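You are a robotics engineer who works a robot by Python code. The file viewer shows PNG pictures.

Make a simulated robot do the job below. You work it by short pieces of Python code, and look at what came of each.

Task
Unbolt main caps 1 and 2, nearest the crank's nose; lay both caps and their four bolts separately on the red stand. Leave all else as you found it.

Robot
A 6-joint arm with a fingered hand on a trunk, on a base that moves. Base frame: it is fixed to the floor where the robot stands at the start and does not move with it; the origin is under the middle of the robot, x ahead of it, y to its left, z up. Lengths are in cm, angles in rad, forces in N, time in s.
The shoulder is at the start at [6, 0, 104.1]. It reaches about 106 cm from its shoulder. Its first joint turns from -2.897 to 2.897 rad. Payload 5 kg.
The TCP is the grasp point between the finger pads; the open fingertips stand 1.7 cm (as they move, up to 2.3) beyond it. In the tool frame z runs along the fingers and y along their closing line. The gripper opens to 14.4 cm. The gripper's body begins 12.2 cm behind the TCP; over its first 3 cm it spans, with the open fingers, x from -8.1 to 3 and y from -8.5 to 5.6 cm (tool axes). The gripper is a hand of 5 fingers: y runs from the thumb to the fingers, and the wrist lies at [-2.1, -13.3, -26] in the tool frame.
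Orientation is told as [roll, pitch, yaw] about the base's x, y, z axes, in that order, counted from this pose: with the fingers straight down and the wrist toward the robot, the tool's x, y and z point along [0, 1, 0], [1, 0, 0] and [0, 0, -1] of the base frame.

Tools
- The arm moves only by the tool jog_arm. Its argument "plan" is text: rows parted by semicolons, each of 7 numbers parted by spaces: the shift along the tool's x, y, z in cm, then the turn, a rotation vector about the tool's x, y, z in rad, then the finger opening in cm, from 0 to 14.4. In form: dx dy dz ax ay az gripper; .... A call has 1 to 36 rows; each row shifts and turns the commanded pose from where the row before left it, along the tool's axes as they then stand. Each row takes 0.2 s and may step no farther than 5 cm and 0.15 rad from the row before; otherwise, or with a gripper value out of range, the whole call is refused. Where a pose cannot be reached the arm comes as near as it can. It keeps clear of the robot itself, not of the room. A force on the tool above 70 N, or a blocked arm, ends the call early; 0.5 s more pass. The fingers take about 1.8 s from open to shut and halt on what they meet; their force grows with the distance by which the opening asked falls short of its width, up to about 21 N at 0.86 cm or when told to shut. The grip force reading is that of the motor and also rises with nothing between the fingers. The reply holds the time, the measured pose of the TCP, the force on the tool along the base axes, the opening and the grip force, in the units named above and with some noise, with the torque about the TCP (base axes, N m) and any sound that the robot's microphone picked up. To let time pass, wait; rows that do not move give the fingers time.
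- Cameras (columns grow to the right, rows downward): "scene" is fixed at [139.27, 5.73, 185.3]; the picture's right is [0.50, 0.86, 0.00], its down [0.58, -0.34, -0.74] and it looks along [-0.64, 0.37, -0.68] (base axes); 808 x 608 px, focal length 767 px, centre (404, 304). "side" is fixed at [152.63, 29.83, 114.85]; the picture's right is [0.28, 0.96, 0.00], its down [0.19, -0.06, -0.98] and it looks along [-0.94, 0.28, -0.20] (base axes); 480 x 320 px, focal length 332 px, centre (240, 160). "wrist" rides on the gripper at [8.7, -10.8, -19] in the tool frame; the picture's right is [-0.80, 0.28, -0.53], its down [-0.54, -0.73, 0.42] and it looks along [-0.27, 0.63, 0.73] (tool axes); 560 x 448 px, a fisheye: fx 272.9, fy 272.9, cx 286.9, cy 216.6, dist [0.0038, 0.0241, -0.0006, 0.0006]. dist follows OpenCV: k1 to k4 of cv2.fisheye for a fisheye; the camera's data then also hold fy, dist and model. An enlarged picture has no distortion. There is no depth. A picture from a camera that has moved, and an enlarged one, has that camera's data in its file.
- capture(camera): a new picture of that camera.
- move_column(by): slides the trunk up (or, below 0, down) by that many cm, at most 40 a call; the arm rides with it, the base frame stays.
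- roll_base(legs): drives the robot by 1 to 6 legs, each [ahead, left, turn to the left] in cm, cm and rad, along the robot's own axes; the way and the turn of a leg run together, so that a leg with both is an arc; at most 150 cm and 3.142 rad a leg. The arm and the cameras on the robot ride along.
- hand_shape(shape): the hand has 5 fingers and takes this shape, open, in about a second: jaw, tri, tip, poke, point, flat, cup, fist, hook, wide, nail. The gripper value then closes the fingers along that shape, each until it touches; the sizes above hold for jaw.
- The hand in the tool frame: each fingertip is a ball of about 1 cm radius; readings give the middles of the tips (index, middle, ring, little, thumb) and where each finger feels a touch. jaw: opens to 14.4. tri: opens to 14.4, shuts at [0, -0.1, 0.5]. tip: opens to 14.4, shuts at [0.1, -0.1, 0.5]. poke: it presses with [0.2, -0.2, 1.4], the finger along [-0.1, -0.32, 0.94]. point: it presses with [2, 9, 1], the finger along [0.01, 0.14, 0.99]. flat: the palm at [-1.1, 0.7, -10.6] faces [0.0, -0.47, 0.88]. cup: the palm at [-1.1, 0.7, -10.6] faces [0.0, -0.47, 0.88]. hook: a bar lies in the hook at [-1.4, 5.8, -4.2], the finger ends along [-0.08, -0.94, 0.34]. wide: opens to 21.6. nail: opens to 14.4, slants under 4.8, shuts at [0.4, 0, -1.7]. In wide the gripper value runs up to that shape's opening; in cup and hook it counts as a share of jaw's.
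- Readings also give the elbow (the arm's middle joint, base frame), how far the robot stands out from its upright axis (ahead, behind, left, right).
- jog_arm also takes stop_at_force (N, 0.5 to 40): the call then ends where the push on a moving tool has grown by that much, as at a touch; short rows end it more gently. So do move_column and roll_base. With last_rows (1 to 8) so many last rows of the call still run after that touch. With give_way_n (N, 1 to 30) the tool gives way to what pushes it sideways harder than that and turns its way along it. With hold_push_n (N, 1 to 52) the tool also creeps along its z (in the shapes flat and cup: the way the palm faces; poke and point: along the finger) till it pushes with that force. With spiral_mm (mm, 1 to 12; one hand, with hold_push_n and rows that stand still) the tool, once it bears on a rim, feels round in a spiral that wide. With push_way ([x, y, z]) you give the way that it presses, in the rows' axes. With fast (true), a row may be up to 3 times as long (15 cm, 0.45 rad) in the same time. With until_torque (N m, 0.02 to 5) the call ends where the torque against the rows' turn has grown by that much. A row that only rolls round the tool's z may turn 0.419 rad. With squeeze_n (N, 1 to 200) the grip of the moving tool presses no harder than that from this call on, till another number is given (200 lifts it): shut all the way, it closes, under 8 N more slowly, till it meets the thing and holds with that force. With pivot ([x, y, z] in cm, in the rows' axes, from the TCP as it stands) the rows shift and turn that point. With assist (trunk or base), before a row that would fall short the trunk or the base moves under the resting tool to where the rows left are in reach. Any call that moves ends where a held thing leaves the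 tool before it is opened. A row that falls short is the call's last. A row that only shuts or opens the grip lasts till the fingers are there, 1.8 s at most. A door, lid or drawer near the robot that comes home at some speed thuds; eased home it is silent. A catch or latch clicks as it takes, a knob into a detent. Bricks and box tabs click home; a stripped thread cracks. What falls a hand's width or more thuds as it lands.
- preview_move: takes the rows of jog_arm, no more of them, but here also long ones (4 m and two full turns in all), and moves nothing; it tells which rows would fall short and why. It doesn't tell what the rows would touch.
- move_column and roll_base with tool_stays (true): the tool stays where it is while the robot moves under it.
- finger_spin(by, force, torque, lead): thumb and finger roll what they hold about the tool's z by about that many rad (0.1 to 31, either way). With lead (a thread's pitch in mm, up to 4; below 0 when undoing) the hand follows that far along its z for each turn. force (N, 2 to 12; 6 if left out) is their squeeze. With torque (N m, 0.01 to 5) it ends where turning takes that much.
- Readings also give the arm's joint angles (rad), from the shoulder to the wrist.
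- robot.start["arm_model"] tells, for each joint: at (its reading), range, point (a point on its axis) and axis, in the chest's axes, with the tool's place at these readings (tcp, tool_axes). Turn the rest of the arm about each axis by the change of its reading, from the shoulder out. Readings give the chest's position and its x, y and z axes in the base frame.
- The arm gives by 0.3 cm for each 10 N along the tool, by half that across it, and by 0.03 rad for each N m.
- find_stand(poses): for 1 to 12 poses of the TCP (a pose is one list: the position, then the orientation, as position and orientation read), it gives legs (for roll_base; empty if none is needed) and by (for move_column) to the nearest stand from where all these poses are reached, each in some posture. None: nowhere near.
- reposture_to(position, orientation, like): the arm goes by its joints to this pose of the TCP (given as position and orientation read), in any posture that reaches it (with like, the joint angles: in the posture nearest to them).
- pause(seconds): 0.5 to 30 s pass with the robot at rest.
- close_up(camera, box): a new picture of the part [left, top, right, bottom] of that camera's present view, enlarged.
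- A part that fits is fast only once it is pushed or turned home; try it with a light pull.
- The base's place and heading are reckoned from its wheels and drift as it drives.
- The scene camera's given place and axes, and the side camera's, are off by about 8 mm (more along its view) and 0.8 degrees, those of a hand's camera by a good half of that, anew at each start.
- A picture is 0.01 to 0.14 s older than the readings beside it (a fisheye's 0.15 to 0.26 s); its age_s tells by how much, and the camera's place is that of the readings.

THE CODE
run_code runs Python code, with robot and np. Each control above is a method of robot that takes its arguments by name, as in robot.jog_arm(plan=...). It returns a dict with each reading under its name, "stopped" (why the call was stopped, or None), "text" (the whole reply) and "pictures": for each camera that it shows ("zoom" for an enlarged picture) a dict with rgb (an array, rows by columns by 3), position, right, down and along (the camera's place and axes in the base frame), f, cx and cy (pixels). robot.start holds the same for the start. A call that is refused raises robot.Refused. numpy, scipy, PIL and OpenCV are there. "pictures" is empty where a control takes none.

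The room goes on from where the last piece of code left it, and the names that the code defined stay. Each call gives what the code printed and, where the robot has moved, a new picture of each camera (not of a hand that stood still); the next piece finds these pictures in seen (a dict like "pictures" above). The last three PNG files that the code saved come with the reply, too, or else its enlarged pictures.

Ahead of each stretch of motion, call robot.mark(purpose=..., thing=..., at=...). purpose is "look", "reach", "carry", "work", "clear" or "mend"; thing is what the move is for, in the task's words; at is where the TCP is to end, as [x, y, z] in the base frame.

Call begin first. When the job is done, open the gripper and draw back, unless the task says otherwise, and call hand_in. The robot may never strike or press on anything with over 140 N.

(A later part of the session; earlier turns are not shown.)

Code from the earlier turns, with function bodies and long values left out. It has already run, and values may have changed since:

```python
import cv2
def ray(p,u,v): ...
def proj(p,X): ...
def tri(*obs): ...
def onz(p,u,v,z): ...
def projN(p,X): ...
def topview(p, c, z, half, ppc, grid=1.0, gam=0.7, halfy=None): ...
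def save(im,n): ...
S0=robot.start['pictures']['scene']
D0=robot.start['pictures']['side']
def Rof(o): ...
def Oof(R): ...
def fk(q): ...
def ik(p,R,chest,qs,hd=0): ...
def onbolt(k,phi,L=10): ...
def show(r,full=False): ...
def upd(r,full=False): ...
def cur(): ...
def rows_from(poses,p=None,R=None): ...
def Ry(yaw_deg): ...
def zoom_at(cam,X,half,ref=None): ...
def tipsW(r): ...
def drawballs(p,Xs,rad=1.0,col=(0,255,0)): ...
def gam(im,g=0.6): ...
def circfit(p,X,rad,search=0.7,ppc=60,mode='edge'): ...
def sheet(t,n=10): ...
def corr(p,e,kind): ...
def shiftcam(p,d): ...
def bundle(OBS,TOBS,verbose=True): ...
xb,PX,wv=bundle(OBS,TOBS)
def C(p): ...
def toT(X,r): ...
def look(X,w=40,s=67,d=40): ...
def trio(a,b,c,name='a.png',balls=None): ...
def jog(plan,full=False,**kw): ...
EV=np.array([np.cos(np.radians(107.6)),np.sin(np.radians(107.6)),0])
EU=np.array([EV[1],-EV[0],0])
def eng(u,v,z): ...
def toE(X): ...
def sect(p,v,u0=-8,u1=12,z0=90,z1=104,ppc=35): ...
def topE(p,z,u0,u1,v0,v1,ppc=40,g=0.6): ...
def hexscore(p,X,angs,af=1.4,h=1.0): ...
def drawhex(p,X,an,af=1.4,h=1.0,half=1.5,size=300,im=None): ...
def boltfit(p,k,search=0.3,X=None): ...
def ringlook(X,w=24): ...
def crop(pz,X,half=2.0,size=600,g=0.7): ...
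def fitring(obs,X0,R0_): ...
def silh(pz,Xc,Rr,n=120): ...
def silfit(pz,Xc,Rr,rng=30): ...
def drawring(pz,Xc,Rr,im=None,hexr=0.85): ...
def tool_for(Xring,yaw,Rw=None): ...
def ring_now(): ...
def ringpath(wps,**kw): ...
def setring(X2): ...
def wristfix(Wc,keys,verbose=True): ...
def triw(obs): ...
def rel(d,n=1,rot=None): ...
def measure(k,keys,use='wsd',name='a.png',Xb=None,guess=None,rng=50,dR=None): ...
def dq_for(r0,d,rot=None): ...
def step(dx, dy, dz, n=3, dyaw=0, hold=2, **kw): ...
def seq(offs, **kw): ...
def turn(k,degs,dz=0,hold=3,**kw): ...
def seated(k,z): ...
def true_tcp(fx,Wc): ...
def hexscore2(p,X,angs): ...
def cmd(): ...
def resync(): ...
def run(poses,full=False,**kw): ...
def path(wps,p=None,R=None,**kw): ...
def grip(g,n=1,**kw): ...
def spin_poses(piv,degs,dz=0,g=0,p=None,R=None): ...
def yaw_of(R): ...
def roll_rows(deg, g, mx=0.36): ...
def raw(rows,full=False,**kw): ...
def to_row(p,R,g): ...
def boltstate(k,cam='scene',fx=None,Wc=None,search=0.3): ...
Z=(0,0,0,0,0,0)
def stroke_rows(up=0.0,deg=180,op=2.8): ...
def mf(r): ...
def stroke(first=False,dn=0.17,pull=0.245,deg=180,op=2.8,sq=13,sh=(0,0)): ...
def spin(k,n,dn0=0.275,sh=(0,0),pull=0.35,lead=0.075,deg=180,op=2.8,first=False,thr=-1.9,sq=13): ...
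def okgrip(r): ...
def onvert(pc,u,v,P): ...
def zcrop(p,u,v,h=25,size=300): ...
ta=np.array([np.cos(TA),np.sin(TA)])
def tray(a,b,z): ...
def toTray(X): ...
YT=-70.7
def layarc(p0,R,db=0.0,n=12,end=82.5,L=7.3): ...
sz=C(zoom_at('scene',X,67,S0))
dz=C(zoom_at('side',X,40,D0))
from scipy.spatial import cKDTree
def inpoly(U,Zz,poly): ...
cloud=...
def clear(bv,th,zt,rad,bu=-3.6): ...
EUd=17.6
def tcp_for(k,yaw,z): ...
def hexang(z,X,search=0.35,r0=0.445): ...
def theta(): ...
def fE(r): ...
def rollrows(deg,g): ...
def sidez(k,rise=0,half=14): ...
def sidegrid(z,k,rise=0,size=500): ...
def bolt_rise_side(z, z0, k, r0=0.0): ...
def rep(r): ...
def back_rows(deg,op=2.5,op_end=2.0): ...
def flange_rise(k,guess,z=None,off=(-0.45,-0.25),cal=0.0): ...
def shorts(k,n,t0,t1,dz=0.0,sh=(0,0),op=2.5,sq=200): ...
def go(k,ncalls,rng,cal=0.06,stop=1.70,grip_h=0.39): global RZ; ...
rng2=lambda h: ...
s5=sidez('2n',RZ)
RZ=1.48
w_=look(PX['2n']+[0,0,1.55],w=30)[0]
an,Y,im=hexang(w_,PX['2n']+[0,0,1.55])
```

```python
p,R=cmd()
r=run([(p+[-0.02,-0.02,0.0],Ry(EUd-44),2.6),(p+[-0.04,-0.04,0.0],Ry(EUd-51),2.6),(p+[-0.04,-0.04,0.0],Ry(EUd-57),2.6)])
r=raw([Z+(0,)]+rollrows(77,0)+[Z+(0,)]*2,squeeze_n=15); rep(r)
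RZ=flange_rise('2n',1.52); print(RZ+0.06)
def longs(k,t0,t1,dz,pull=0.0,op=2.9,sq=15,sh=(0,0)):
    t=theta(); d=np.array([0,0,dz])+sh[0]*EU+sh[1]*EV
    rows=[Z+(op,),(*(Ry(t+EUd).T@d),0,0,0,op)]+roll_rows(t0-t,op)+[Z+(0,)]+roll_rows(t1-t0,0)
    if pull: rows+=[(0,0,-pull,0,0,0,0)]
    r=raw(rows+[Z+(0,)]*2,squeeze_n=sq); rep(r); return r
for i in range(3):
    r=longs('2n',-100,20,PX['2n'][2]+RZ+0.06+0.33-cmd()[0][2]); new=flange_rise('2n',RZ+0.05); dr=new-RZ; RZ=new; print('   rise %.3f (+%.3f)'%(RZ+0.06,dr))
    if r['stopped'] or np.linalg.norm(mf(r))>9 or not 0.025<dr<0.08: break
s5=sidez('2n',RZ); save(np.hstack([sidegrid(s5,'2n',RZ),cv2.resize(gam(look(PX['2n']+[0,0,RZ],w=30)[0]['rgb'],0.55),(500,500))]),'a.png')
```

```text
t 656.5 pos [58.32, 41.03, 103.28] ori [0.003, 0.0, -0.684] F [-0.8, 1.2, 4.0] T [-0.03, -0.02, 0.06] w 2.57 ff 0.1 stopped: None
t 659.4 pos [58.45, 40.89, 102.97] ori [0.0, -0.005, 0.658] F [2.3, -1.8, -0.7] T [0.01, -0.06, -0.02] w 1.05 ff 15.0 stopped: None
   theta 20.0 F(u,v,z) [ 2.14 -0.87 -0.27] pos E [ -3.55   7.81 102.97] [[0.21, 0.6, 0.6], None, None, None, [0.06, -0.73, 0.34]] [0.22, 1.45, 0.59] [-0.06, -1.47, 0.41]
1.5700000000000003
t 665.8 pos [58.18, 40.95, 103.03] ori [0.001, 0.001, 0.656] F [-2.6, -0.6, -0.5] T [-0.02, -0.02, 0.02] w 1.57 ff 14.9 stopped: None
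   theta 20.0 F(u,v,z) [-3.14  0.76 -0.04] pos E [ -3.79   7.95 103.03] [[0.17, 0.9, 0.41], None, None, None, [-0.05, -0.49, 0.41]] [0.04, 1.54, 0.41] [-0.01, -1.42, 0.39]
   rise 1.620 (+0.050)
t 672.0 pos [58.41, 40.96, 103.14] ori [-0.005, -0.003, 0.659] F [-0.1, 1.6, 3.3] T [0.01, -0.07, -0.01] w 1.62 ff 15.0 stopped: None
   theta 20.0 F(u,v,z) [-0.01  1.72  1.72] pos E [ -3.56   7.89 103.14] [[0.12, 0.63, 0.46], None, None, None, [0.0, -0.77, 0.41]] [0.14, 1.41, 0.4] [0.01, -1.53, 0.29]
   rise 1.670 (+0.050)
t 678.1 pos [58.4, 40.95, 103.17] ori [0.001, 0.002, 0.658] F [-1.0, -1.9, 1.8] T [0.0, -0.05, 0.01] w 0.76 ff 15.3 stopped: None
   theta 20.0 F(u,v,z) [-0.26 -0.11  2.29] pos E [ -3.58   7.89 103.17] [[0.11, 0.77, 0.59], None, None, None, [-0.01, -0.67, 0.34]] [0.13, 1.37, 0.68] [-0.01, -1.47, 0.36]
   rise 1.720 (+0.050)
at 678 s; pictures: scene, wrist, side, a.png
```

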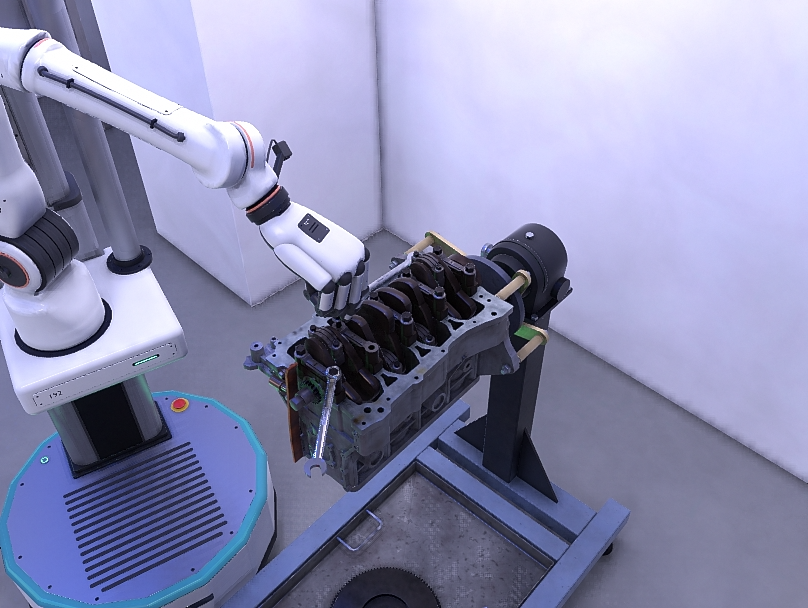

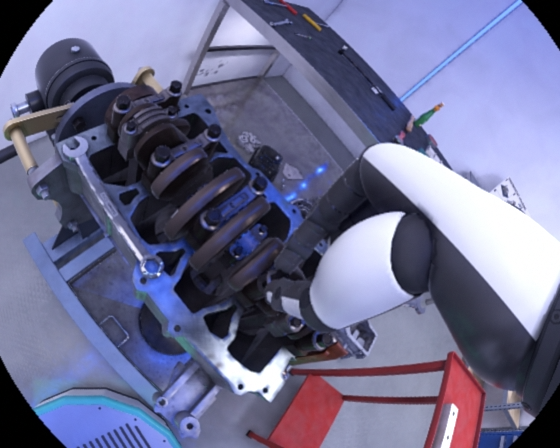

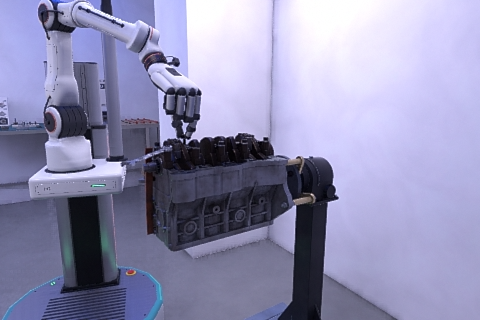

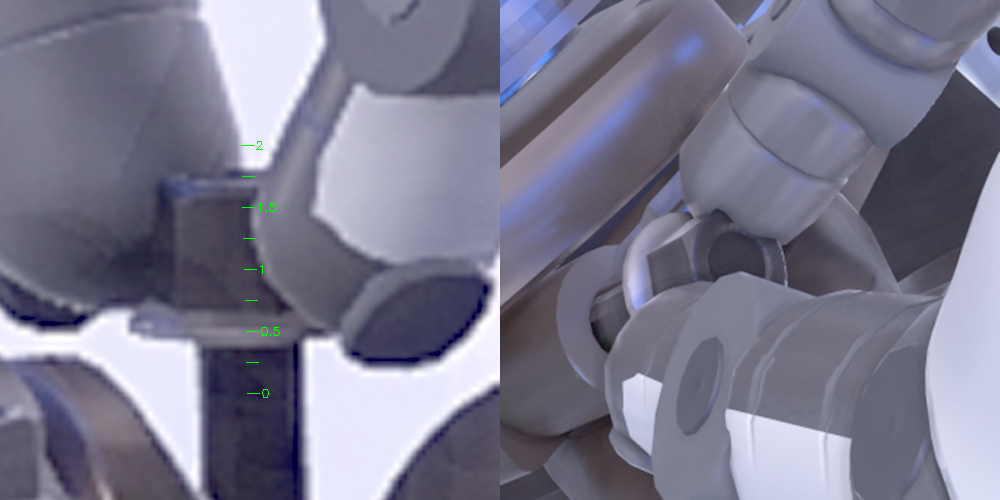

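```python
def rise_wide(k,guess,cal=0.06):
    return flange_rise(k,guess)+cal
for i in range(4):
    r=longs('2n',-100,20,PX['2n'][2]+RZ+0.06+0.30-cmd()[0][2],pull=0.4,sq=16); new=flange_rise('2n',RZ+0.2); dr=new-RZ; RZ=new; print('   rise %.3f (+%.3f)'%(RZ+0.06,dr))
    if r['stopped'] or np.linalg.norm(mf(r))>11 or not 0.025<dr<0.08 or mf(r)[2]>-1.5: break
s5=sidez('2n',RZ); save(np.hstack([sidegrid(s5,'2n',RZ),cv2.resize(gam(look(PX['2n']+[0,0,RZ],w=30)[0]['rgb'],0.55),(500,500))]),'a.png')
```

```text
t 684.3 pos [58.34, 41.02, 103.23] ori [0.004, -0.005, 0.658] F [4.5, 4.6, -6.6] T [0.05, -0.03, -0.04] w 0.63 ff 16.2 stopped: None
   theta 20.0 F(u,v,z) [ 5.4   2.25 -5.57] pos E [ -3.61   7.97 103.23] [[0.07, 0.65, 0.56], None, None, None, [-0.04, -0.71, 0.43]] [0.11, 1.36, 0.56] [0.02, -1.61, 0.4]
   rise 1.770 (+0.050)
t 691.6 pos [58.51, 40.94, 103.66] ori [-0.001, 0.002, 0.658] F [-0.7, 0.1, -0.5] T [0.03, -0.03, 0.0] w 1.55 ff 15.6 stopped: None
   theta 20.0 F(u,v,z) [ 0.24  0.32 -0.44] pos E [ -3.47   7.84 103.66] [[0.18, 0.82, 0.42], None, None, None, [0.15, -0.6, 0.43]] [0.23, 1.44, 0.39] [0.11, -1.46, 0.31]
   rise 2.215 (+0.445)
at 692 s; pictures: scene, wrist, side, a.png
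```

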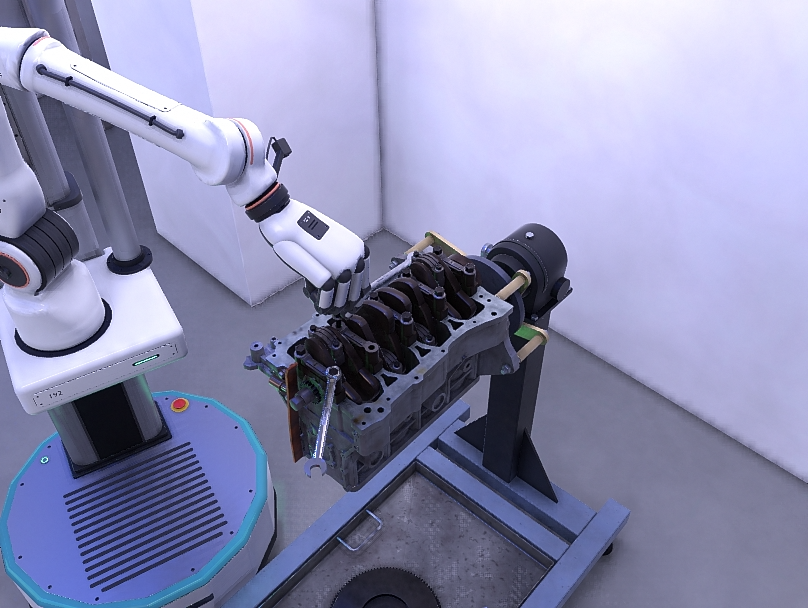

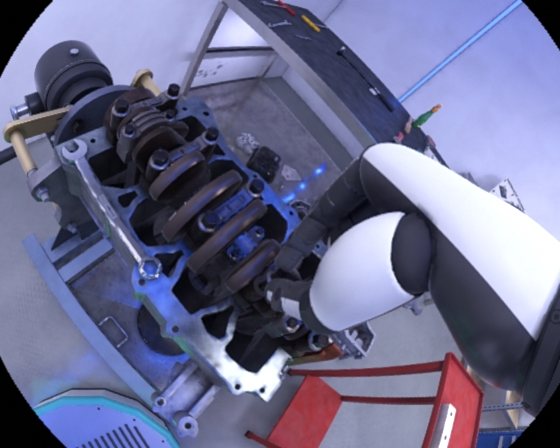

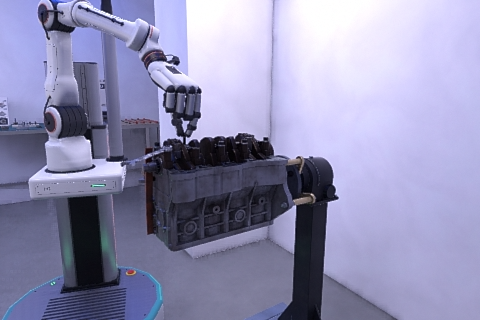

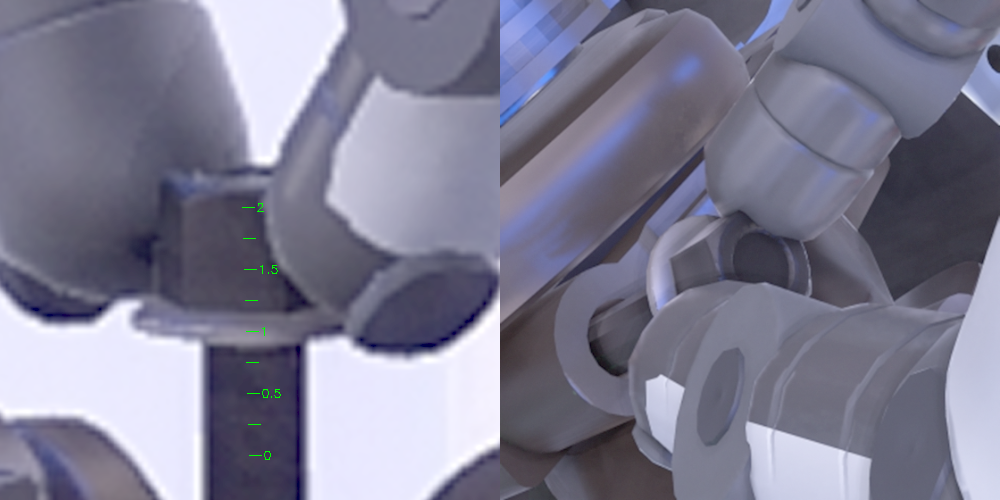

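```python
def carry_bolt(name,a_tip,b_,yaw0):
    robot.mark(purpose='carry',thing=name+' to the red stand',at=list(tray(a_tip-7.6,b_,85.7)))
    p,R=cmd()
    r=run(path([(p+[0,0,5.2],R,0)],step=1.3),stop_at_force=6)
    if r['stopped'] or not okgrip(r): return r
    p,R=cmd(); ym=lambda t: Ry(yaw0+(YT-yaw0)*t)
    wps=[(p+[0,0,4.0],R,0),((69,14,113),ym(0.4),0),(tray(a_tip-1.5,b_-7,99.5),ym(0.93),0),(tray(a_tip,b_,95),Ry(YT),0),(tray(a_tip,b_,93.0),Ry(YT),0)]
    ps=path(wps,step=3.6,astep=0.14,blend=4)
    r=run(ps); print(r.get('touch'))
    if r['stopped'] or not okgrip(r): return r
    p,R=cmd()
    r=run([(p-[0,0,0.25*i],R,0) for i in range(1,9)],stop_at_force=2); print(r.get('touch'))
    return r
r=carry_bolt('bolt of main cap 2 (near)',14.6,19.4,EUd+20)
T2=robot.capture(camera='wrist')['pictures']['wrist']
t2=zoom_at('wrist',cur()[0]-[0,0,4],70,T2); save(cv2.resize(gam(t2['rgb'],0.8),(800,800),interpolation=cv2.INTER_CUBIC),'a.png'); print(toTray(cur()[0]))
```

```text
t 694.1 pos [58.23, 40.99, 108.87] ori [-0.002, -0.001, 0.656] F [-0.2, -0.5, -0.3] T [0.02, -0.05, 0.01] w 1.54 ff 15.7 stopped: None
t 700.4 pos [90.1, -32.42, 92.91] ori [0.004, 0.003, -1.229] F [0.5, 0.2, 0.0] T [-0.02, 0.02, 0.0] w 1.43 ff 16.0 stopped: None
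[[0.25, 0.84, 0.36], None, None, None, [0.14, -0.63, 0.39]]
t 702.1 pos [90.02, -32.49, 91.88] ori [0.002, 0.003, -1.229] F [0.0, 0.8, 0.6] T [0.02, -0.04, -0.01] w 1.54 ff 15.7 stopped: stopped in row 6: the force on the tool changed by as much as was asked; the commanded pose now lies on the row's line, as far along as the tool got
[[0.1, 0.83, 0.43], None, None, None, [0.14, -0.6, 0.38]]
[14.72 19.45 91.88]
at 702 s; pictures: scene, wrist, side, a.png
```

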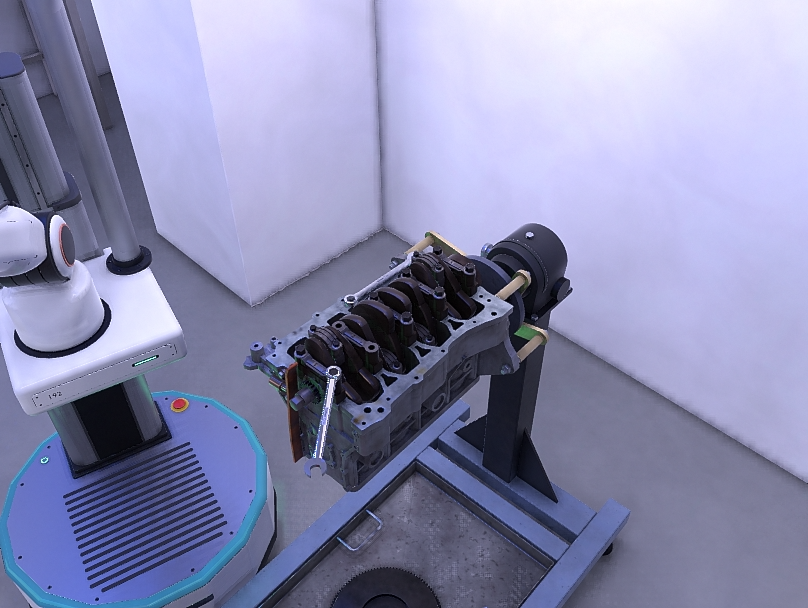

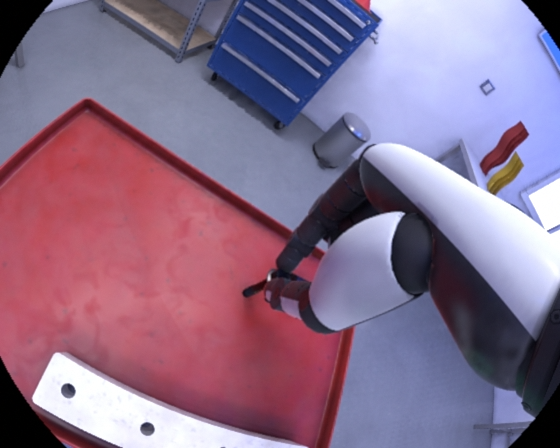

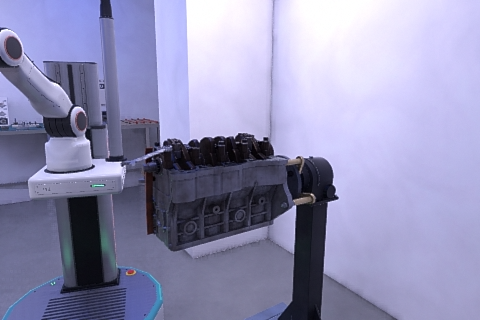

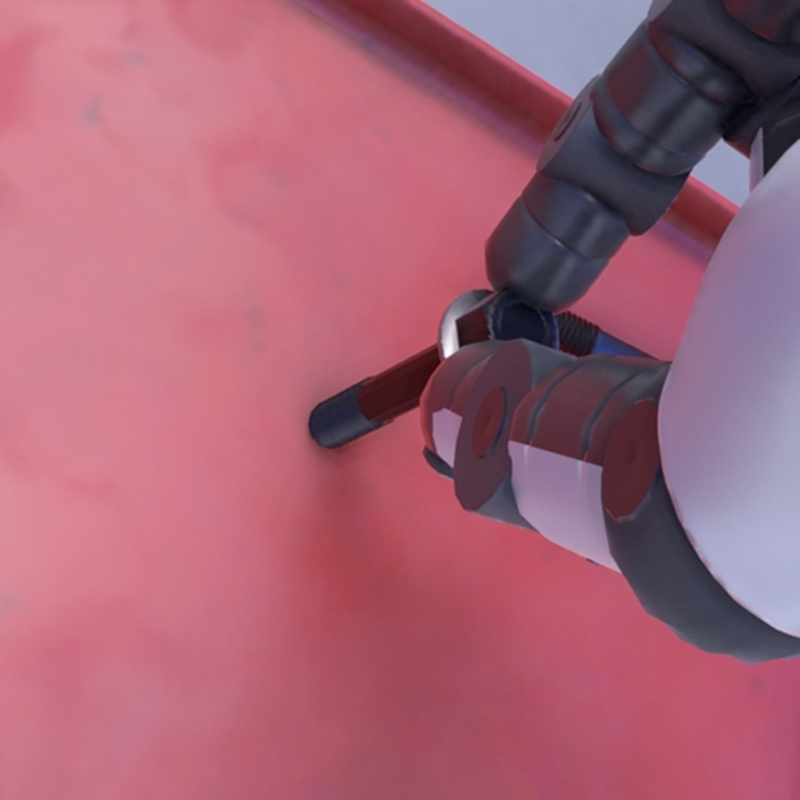

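```python
def lay_bolt(name,db=0.0):
    p0=cmd()[0]; R=Ry(YT); p0[2]-=0.03
    ps=layarc(p0,R,db=db,end=80)
    r=run(ps,stop_at_force=7,squeeze_n=13); print(r.get('touch'),r['fingertips'][0],r['fingertips'][4])
    if r['stopped']: return r
    p,R=cmd()
    r=run([(p-[0,0,0.15*i],R,0) for i in range(1,8)],stop_at_force=2); print(r.get('touch'))
    robot.mark(purpose='clear',thing=name,at=list(cur()[0]+[0,0,5]))
    p,R=cmd(); w=r['grip_width']
    r=run([(p,R,2.2),(p,R,2.2),(p+[0,0,0.8],R,2.3),(p+[0,0,2.6],R,2.5),(p+[0,0,5],R,2.6),(p+[0,0,5],R,2.6)])
    T4=robot.capture(camera='wrist')['pictures']['wrist']
    t4=zoom_at('wrist',p+np.r_[2*ta,-1],80,T4); save(np.hstack([gam(t4['rgb'],0.8),cv2.resize(topview(C(T4),tray(10,18,0)[:2],84.6,14,20,grid=2),(560,560))]),'a.png')
    return r
r=lay_bolt('bolt of main cap 2 (near)')
```

```text
t 706.9 pos [82.7, -35.1, 86.29] ori [-0.001, -0.002, -1.238] F [-0.2, -1.4, 0.3] T [-0.01, -0.04, -0.01] w 1.59 ff 13.0 stopped: None
[[0.17, 0.78, 0.44], None, None, None, [0.08, -0.58, 0.44]] [0.19, 1.46, 0.37] [-0.02, -1.52, 0.36]
t 708.6 pos [82.75, -34.91, 85.77] ori [-0.001, -0.002, -1.238] F [-0.5, -0.1, 1.1] T [-0.01, -0.02, 0.01] w 1.59 ff 13.4 stopped: stopped in row 6: the force on the tool changed by as much as was asked; the commanded pose now lies on the row's line, as far along as the tool got
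[[0.21, 0.86, 0.44], None, None, None, [0.08, -0.68, 0.53]]
t 710.9 pos [82.74, -34.98, 90.79] ori [-0.003, -0.002, -1.238] F [-0.6, -0.1, 1.3] T [-0.01, -0.02, 0.0] w 2.7 ff 0.0 stopped: None
at 711 s; pictures: scene, wrist, side, a.png
```

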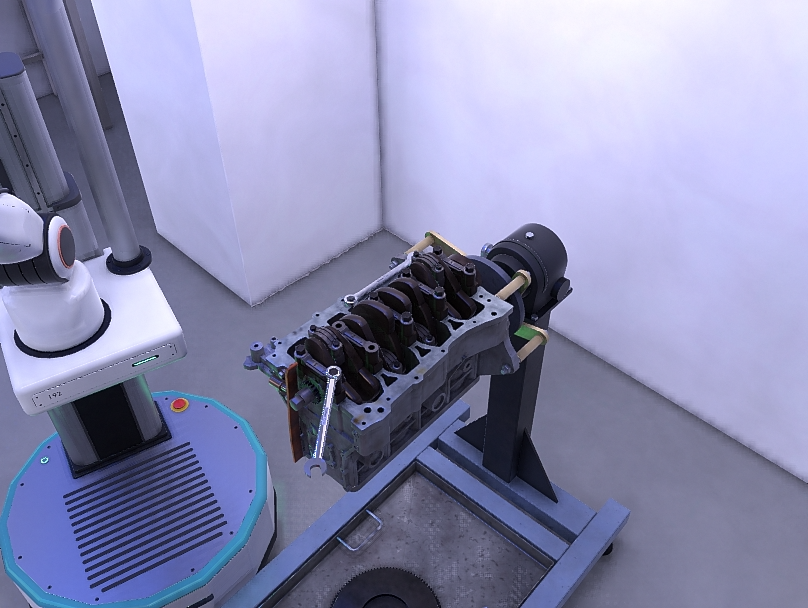

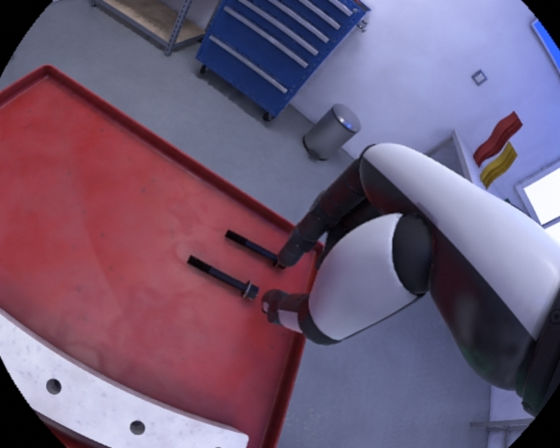

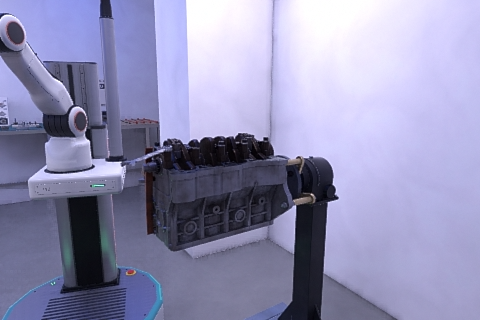

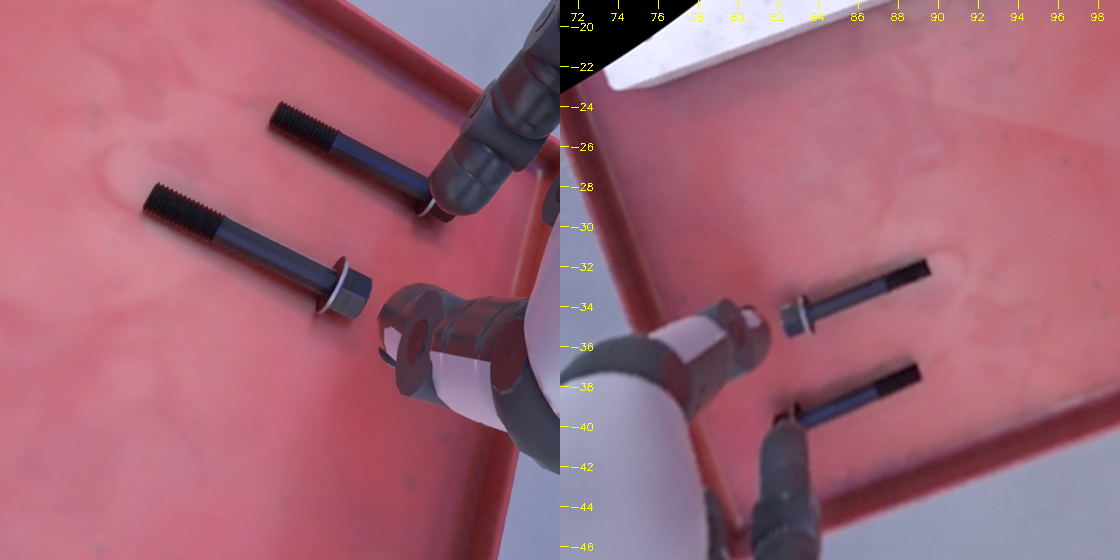

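```python
ks=1/1.6; kd=dz['rgb'].shape[1]/1200
for (a_,b_) in (((374,734),(295,457)),((281,800),(188,466))):
    X_,e=tri((sz,a_[0]*ks,a_[1]*ks),(dz,b_[0]*kd,b_[1]*kd)); print(toE(X_),e)
q=C(zoom_at('scene',eng(-2.5,-1.5,99.5),40,S0)); q2=C(zoom_at('side',eng(-2.5,-1.5,99.5),27,D0))
save(np.hstack([gam(q['rgb'],0.6),cv2.resize(gam(q2['rgb'],0.6),(912,608))]),'a.png')
```

```text
[ -2.53  -1.74 100.13] [0.03 0.03]
[ -2.56  -3.65 100.13] [0.01 0.01]
at 711 s; pictures: a.png
```

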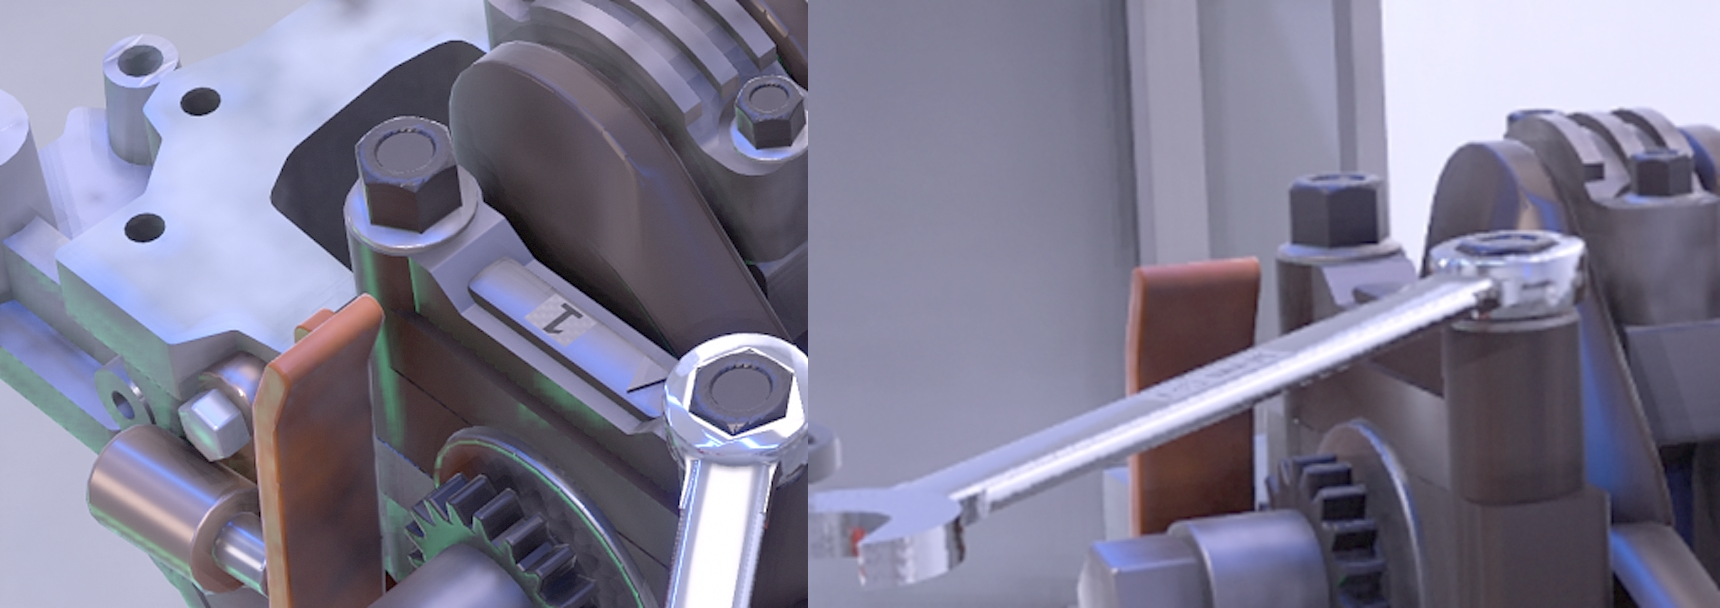

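```python
cloud[-1]=np.mgrid[-2.8:-2.25:0.1,-3.65:-1.7:0.1,99:100.16:0.1].reshape(3,-1).T
KT=cKDTree(np.vstack(cloud))
for rise in (0,0.15,0.3,0.45,0.6,0.75,0.9,1.05,1.2,1.35,1.5):
    s=''
    for rad in (1.5,2.0,2.35):
        ths=np.arange(-180,181,2); ok=np.array([clear(0,np.radians(t),101.11+0.39+rise,rad)>0 for t in ths]); i=j=int(np.argmin(abs(ths+10)))
        while i>0 and ok[i-1]: i-=1
        while j<len(ths)-1 and ok[j+1]: j+=1
        s+='  rad %.2f: %d..%d'%(rad,ths[i],ths[j])
    print(rise,s)
print(cmd()[0],cur()[0])
```

```text
0   rad 1.50: -42..42  rad 2.00: -42..28  rad 2.35: -42..22
0.15   rad 1.50: -60..44  rad 2.00: -46..28  rad 2.35: -52..22
0.3   rad 1.50: -62..48  rad 2.00: -62..30  rad 2.35: -64..24
0.45   rad 1.50: -64..52  rad 2.00: -64..32  rad 2.35: -68..26
0.6   rad 1.50: -70..56  rad 2.00: -68..34  rad 2.35: -70..26
0.75   rad 1.50: -76..60  rad 2.00: -70..36  rad 2.35: -72..28
0.9   rad 1.50: -80..180  rad 2.00: -74..38  rad 2.35: -76..32
1.05   rad 1.50: -90..180  rad 2.00: -80..40  rad 2.35: -80..34
1.2   rad 1.50: -180..180  rad 2.00: -84..52  rad 2.35: -84..40
1.35   rad 1.50: -180..180  rad 2.00: -92..180  rad 2.35: -92..46
1.5   rad 1.50: -180..180  rad 2.00: -180..180  rad 2.35: -180..180
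[ 82.75 -34.91  90.77] [ 82.74 -34.98  90.79]
at 711 s; pictures: none, as the robot has not moved
```

```python
y0=EUd+1
tgt=tcp_for('1n',y0,103.1)
robot.mark(purpose='reach',thing='bolt of main cap 1 (near)',at=list(tcp_for('1n',y0,101.5)))
ps=path([((79,-25,99),Ry(-62),2.7),((66,12,109),Ry(-12),2.6),(tgt+[0.3,-1.5,4.5],Ry(y0),2.6),(tgt,Ry(y0),2.6)],step=4.2,blend=5); ps+=[ps[-1]]
print(len(ps)); r=run(ps)
Wc=robot.capture(camera='wrist')['pictures']['wrist']
fx=wristfix(Wc,['3n','3f','4n','4f','5f']); tt=true_tcp(fx,Wc); print('true tcp',tt,'reading',cur()[0],'cmd',cmd()[0],'bolt',PX['1n'],r['fingertips'])
a,b,c=look(PX['1n']+[0,0,0.7],w=45,s=67,d=30); trio(a,b,c)
```

```text
21
t 716.0 pos [60.7, 33.2, 102.86] ori [0.003, 0.002, 0.325] F [0.5, 0.4, 0.1] T [0.0, -0.02, -0.01] w 2.46 ff 0.0 stopped: None
wrist fix [-0.01  0.15 -0.06] [ 0.2  -0.04 -0.1 ] {'3n': 0.01, '3f': 0.0, '4n': 0.02, '4f': 0.01, '5f': 0.01}
true tcp [ 60.69  33.39 102.79] reading [ 60.7   33.2  102.86] cmd [ 60.75  33.31 103.1 ] bolt [ 60.76  33.42 101.11] [[-0.01, 2.35, 0.58], [-1.2, -0.45, -6.74], [-3.47, -0.98, -7.89], [-5.19, -1.24, -8.89], [0.03, -2.44, 0.53]]
at 716 s; pictures: scene, wrist, side, a.png, s_a.png
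```

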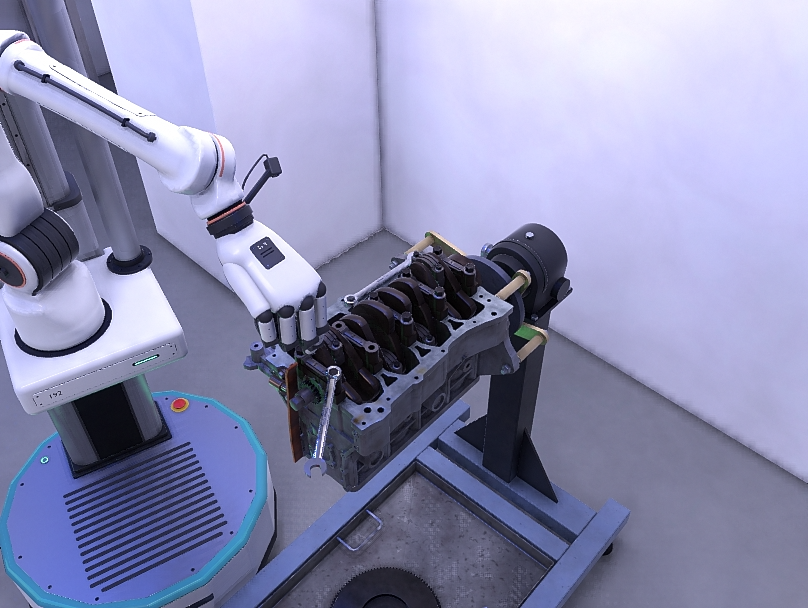

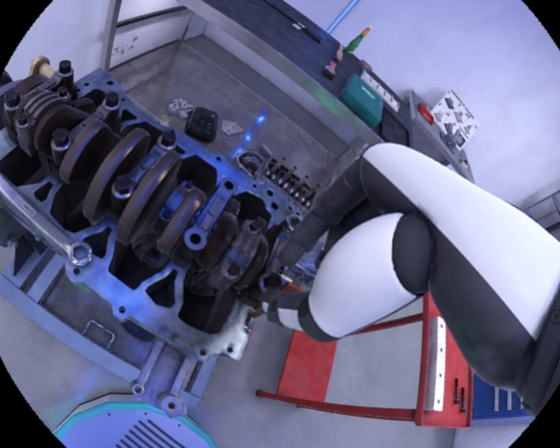

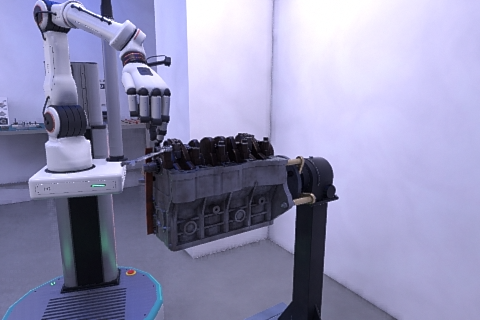

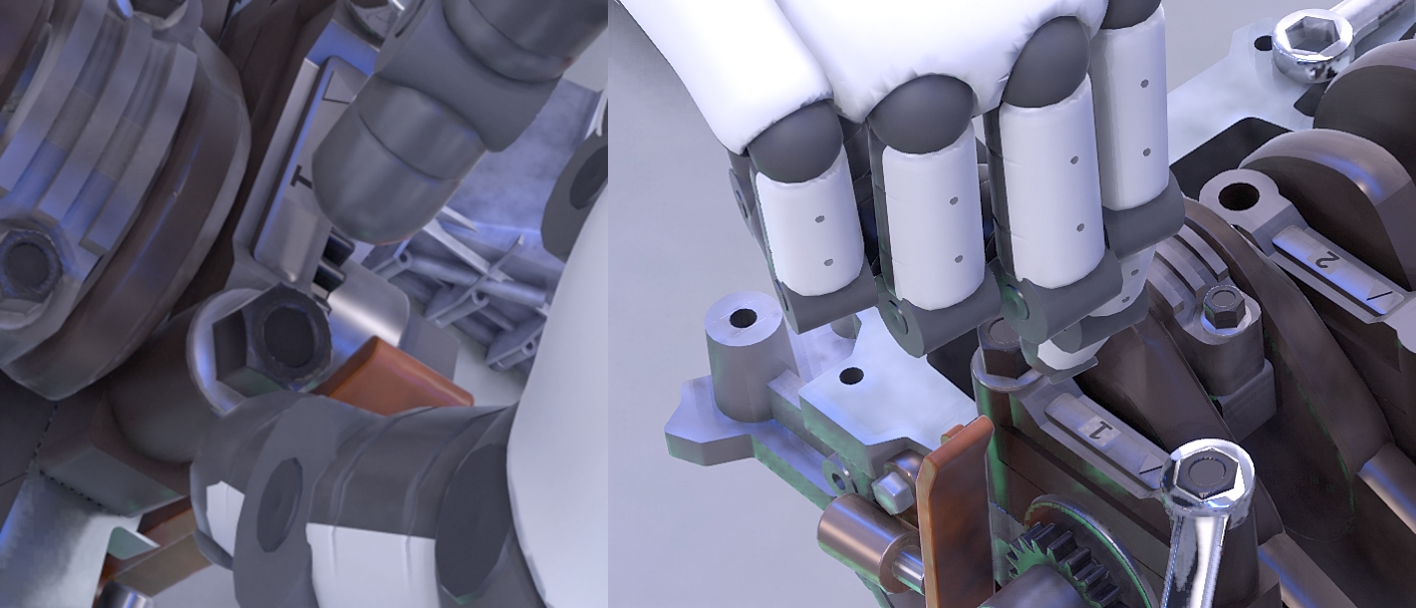

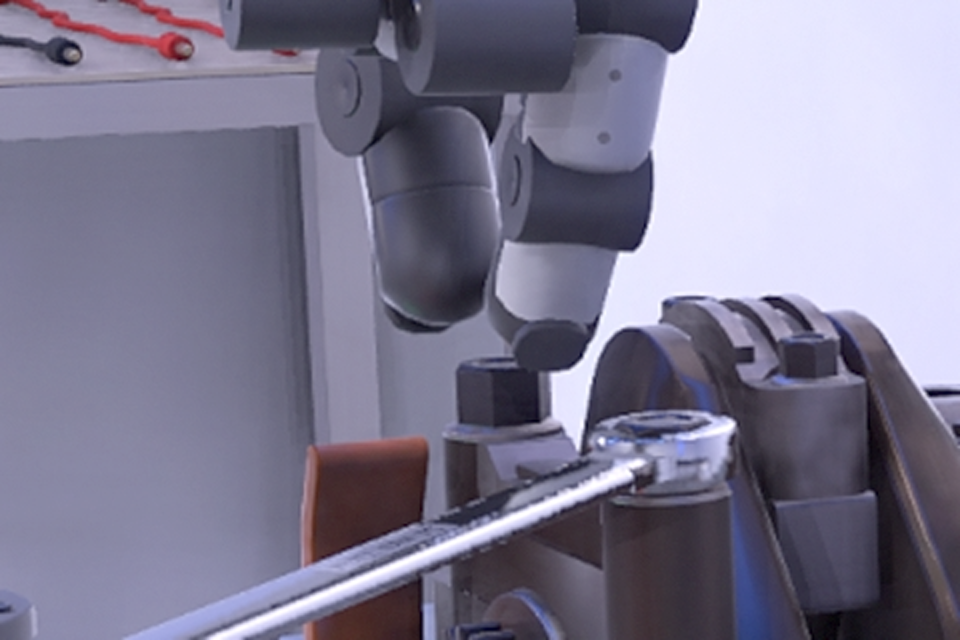

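```python
p,R=cmd()
r=run([(p+[0.06,0.0,-0.8],R,2.4),(p+[0.08,0.0,-1.48],R,2.4),(p+[0.08,0.0,-1.48],R,2.4)],stop_at_force=5)
if not r['stopped']:
    robot.mark(purpose='work',thing='bolt of main cap 1 (near)',at=list(cur()[0]+[0,0,1.8]))
    r=raw([Z+(0,),Z+(0,)],squeeze_n=200); rep(r)
    a0=look(PX['1n'],w=30)[0]
    if okgrip(r):
        r=raw([(0,0,0,0,0,-np.radians(6),0)]*4+[Z+(0,)]*2,until_torque=0.35); rep(r)
a1=look(PX['1n'],w=30)[0]; s0=sidez('1n')
save(np.hstack([gam(a0['rgb'],0.55),gam(a1['rgb'],0.55),sidegrid(s0,'1n',size=560)]),'a.png'); print(flange_rise('1n',0.0,s0))
```

```text
t 717.0 pos [60.91, 33.25, 101.72] ori [0.003, 0.002, 0.325] F [-0.2, 0.2, 0.2] T [-0.01, 0.01, 0.02] w 2.32 ff 0.0 stopped: None
t 718.5 pos [60.87, 33.22, 101.69] ori [0.002, 0.004, 0.323] F [-1.0, -1.2, 0.0] T [-0.03, 0.02, -0.06] w 0.92 ff 21.2 stopped: None
   theta 1.0 F(u,v,z) [-0.33 -0.36  0.1 ] pos E [ -3.56  -0.23 101.69] [[0.23, 0.75, 0.64], None, None, None, [-0.01, -0.63, 0.5]] [0.07, 1.34, 0.49] [-0.03, -1.5, 0.44]
t 720.1 pos [60.81, 33.32, 101.79] ori [-0.003, 0.001, 0.745] F [0.6, 1.3, 0.1] T [0.01, 0.01, -0.02] w 0.81 ff 21.3 stopped: None
   theta 25.0 F(u,v,z) [ 0.06 -1.62  0.02] pos E [ -3.59  -0.11 101.79] [[0.15, 0.8, 0.61], None, None, None, [-0.07, -0.56, 0.49]] [0.24, 1.45, 0.58] [-0.13, -1.43, 0.47]
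-0.07000000000000495
at 720 s; pictures: scene, wrist, side, a.png
```

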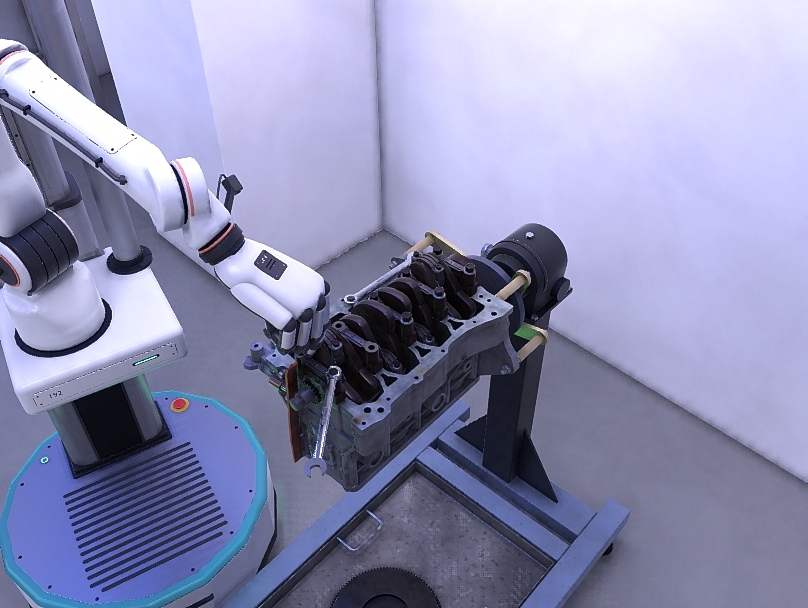

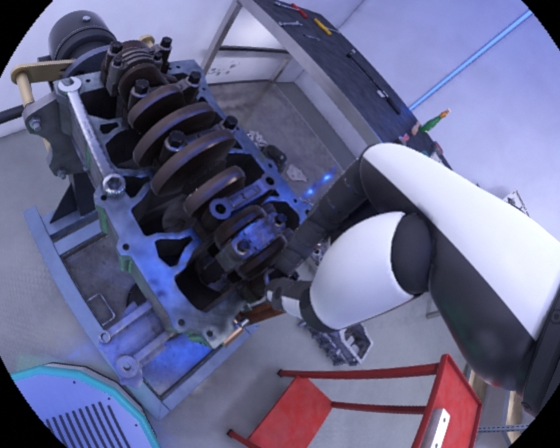

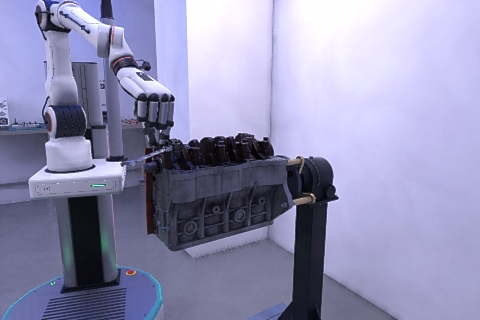

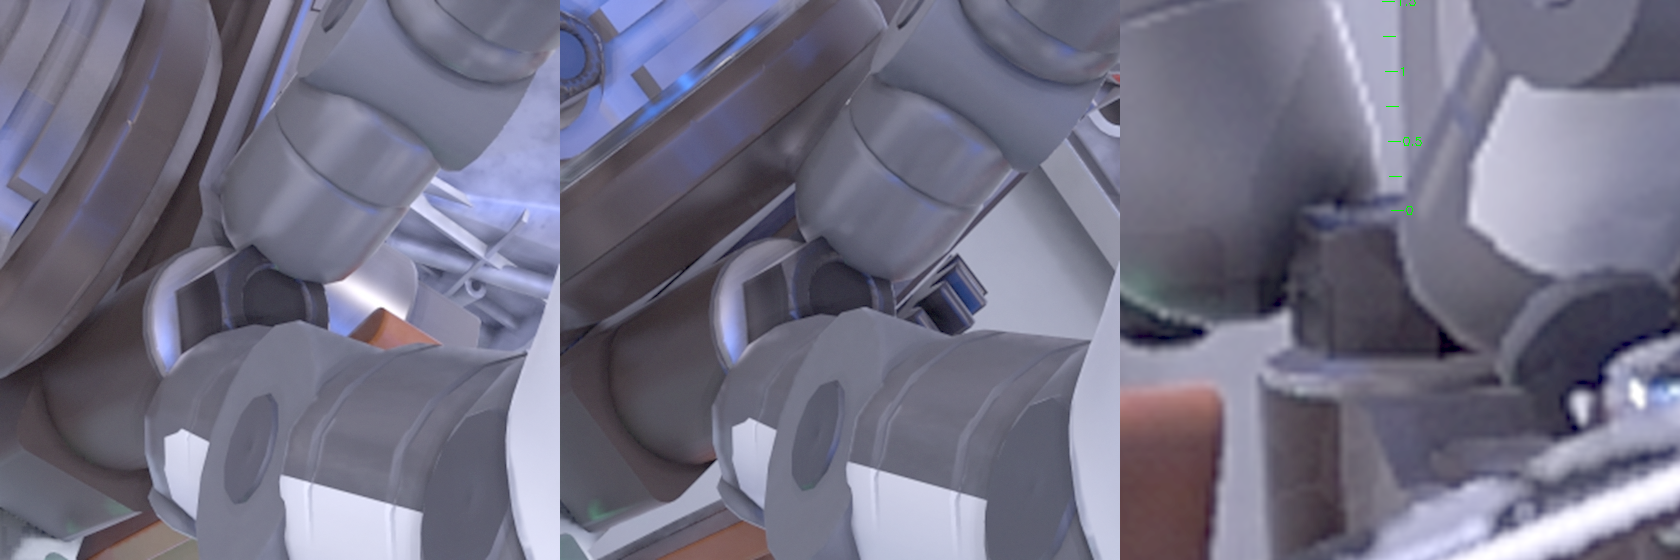

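```python
def shorts(k,n,t0,t1,dz=0.0,sh=(0,0),op=2.6,sq=200):
    rows=[]; t=theta()
    for i in range(n):
        rows+=[Z+(op,)]
        d=np.array([0,0,dz])+sh[0]*EU+sh[1]*EV if i==0 else np.zeros(3)
        if np.linalg.norm(d)>1e-4: rows+=[(*(Ry(t+EUd).T@d),0,0,0,op)]
        rows+=back_rows(t-t0,op,op_end=op-0.3)+[Z+(0,)]+rollrows(t1-t0,0); t=t1
    if len(rows)<=34: rows+=[Z+(0,)]*2
    r=raw(rows,squeeze_n=sq); print('   theta %.1f F(u,v,z)'%theta(),fE(r),'cmd z %.2f'%cmd()[0][2],r.get('touch'),len(rows)); return r
def rollrows(deg,g):
    a=np.radians(abs(deg)); n=max(int(np.ceil(a/0.415+0.4)),2); w=np.ones(n); w[0]=w[-1]=0.8; w*=a/w.sum()
    return [(0,0,0,0,0,-np.sign(deg)*x,g) for x in w]
print(rollrows(60,0),rollrows(62,0))
RZ=-0.07
r=shorts('1n',3,-37,23,dz=-0.15,sh=(0,0.04),sq=17); new=flange_rise('1n',RZ+0.07); print('rise',new+0.078,new-RZ); dr=new-RZ; RZ=new
if not r['stopped'] and dr>0.05:
    def go(k,ncalls,rng,cal=0.06,stop=1.70,grip_h=0.39,sq=17):
        global RZ
        for i in range(ncalls):
            t0,t1=rng(RZ+cal)
            dz=PX[k][2]+RZ+cal+0.075+grip_h-cmd()[0][2]
            r=shorts(k,3,t0,t1,dz=float(np.clip(dz,0.0,0.12)),sq=sq); new=flange_rise(k,RZ+0.07); dr=new-RZ; RZ=new; print('   rise %.3f (+%.3f)'%(new+cal,dr))
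            if r['stopped'] or np.linalg.norm(mf(r))>9 or not 0.04<dr<0.11 or RZ+cal>stop: break
        return r
    r=go('1n',5,lambda h:(-37,23),cal=0.078,grip_h=0.28)
s5=sidez('1n',RZ); save(np.hstack([sidegrid(s5,'1n',RZ),cv2.resize(gam(look(PX['1n']+[0,0,RZ],w=30)[0]['rgb'],0.55),(500,500))]),'a.png')
```

```text
[(0, 0, 0, 0, 0, np.float64(-0.32221463113741466), 0), (0, 0, 0, 0, 0, np.float64(-0.4027682889217683), 0), (0, 0, 0, 0, 0, np.float64(-0.32221463113741466), 0)] [(0, 0, 0, 0, 0, np.float64(-0.2404675858303299), 0), (0, 0, 0, 0, 0, np.float64(-0.30058448228791235), 0), (0, 0, 0, 0, 0, np.float64(-0.30058448228791235), 0), (0, 0, 0, 0, 0, np.float64(-0.2404675858303299), 0)]
t 733.6 pos [60.86, 33.37, 101.77] ori [0.002, 0.002, 0.711] F [2.5, 2.4, 1.0] T [0.02, -0.03, -0.01] w 1.4 ff 16.9 stopped: None
   theta 23.0 F(u,v,z) [2.07 2.23 0.68] cmd z 101.47 [[0.2, 0.73, 0.48], None, None, None, [0.1, -0.76, 0.44]] 28
rise 0.08799999999999335 0.07999999999999335
t 747.7 pos [61.06, 33.26, 101.81] ori [0.0, -0.002, 0.708] F [3.0, 0.3, 1.0] T [0.03, -0.02, 0.03] w 1.01 ff 17.6 stopped: None
   theta 23.0 F(u,v,z) [2.9  1.   1.32] cmd z 101.55 [[0.2, 0.72, 0.59], None, None, None, [0.01, -0.71, 0.48]] 27
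   rise 0.158 (+0.070)
t 762.0 pos [61.03, 33.28, 101.78] ori [-0.001, 0.0, 0.708] F [2.4, 1.9, 0.2] T [0.0, -0.04, 0.0] w 1.03 ff 16.8 stopped: None
   theta 23.0 F(u,v,z) [ 2.48  0.98 -0.11] cmd z 101.62 [[0.13, 0.62, 0.61], None, None, None, [0.05, -0.72, 0.3]] 27
   rise 0.228 (+0.070)
t 775.8 pos [60.89, 33.34, 101.69] ori [-0.002, -0.002, 0.71] F [1.3, 2.5, 0.8] T [0.01, -0.04, -0.02] w 1.03 ff 16.8 stopped: None
   theta 23.0 F(u,v,z) [2.04 2.09 0.21] cmd z 101.69 [[0.08, 0.69, 0.55], None, None, None, [0.02, -0.75, 0.4]] 27
   rise 0.313 (+0.085)
t 789.8 pos [60.84, 33.33, 102.04] ori [0.001, 0.003, 0.707] F [2.9, 1.2, 0.4] T [0.04, -0.04, 0.03] w 0.9 ff 17.0 stopped: None
   theta 23.0 F(u,v,z) [ 1.66 -0.02  0.23] cmd z 101.77 [[0.16, 0.7, 0.69], None, None, None, [0.16, -0.7, 0.47]] 27
   rise 0.378 (+0.065)
t 803.7 pos [60.96, 33.23, 101.9] ori [0.001, -0.002, 0.71] F [5.0, 4.0, -0.2] T [0.08, -0.05, 0.02] w 0.8 ff 16.8 stopped: None
   theta 23.0 F(u,v,z) [3.25 2.59 0.37] cmd z 101.84 [[0.13, 0.71, 0.6], None, None, None, [0.03, -0.73, 0.3]] 27
   rise 0.453 (+0.075)
at 804 s; pictures: scene, wrist, side, a.png
```

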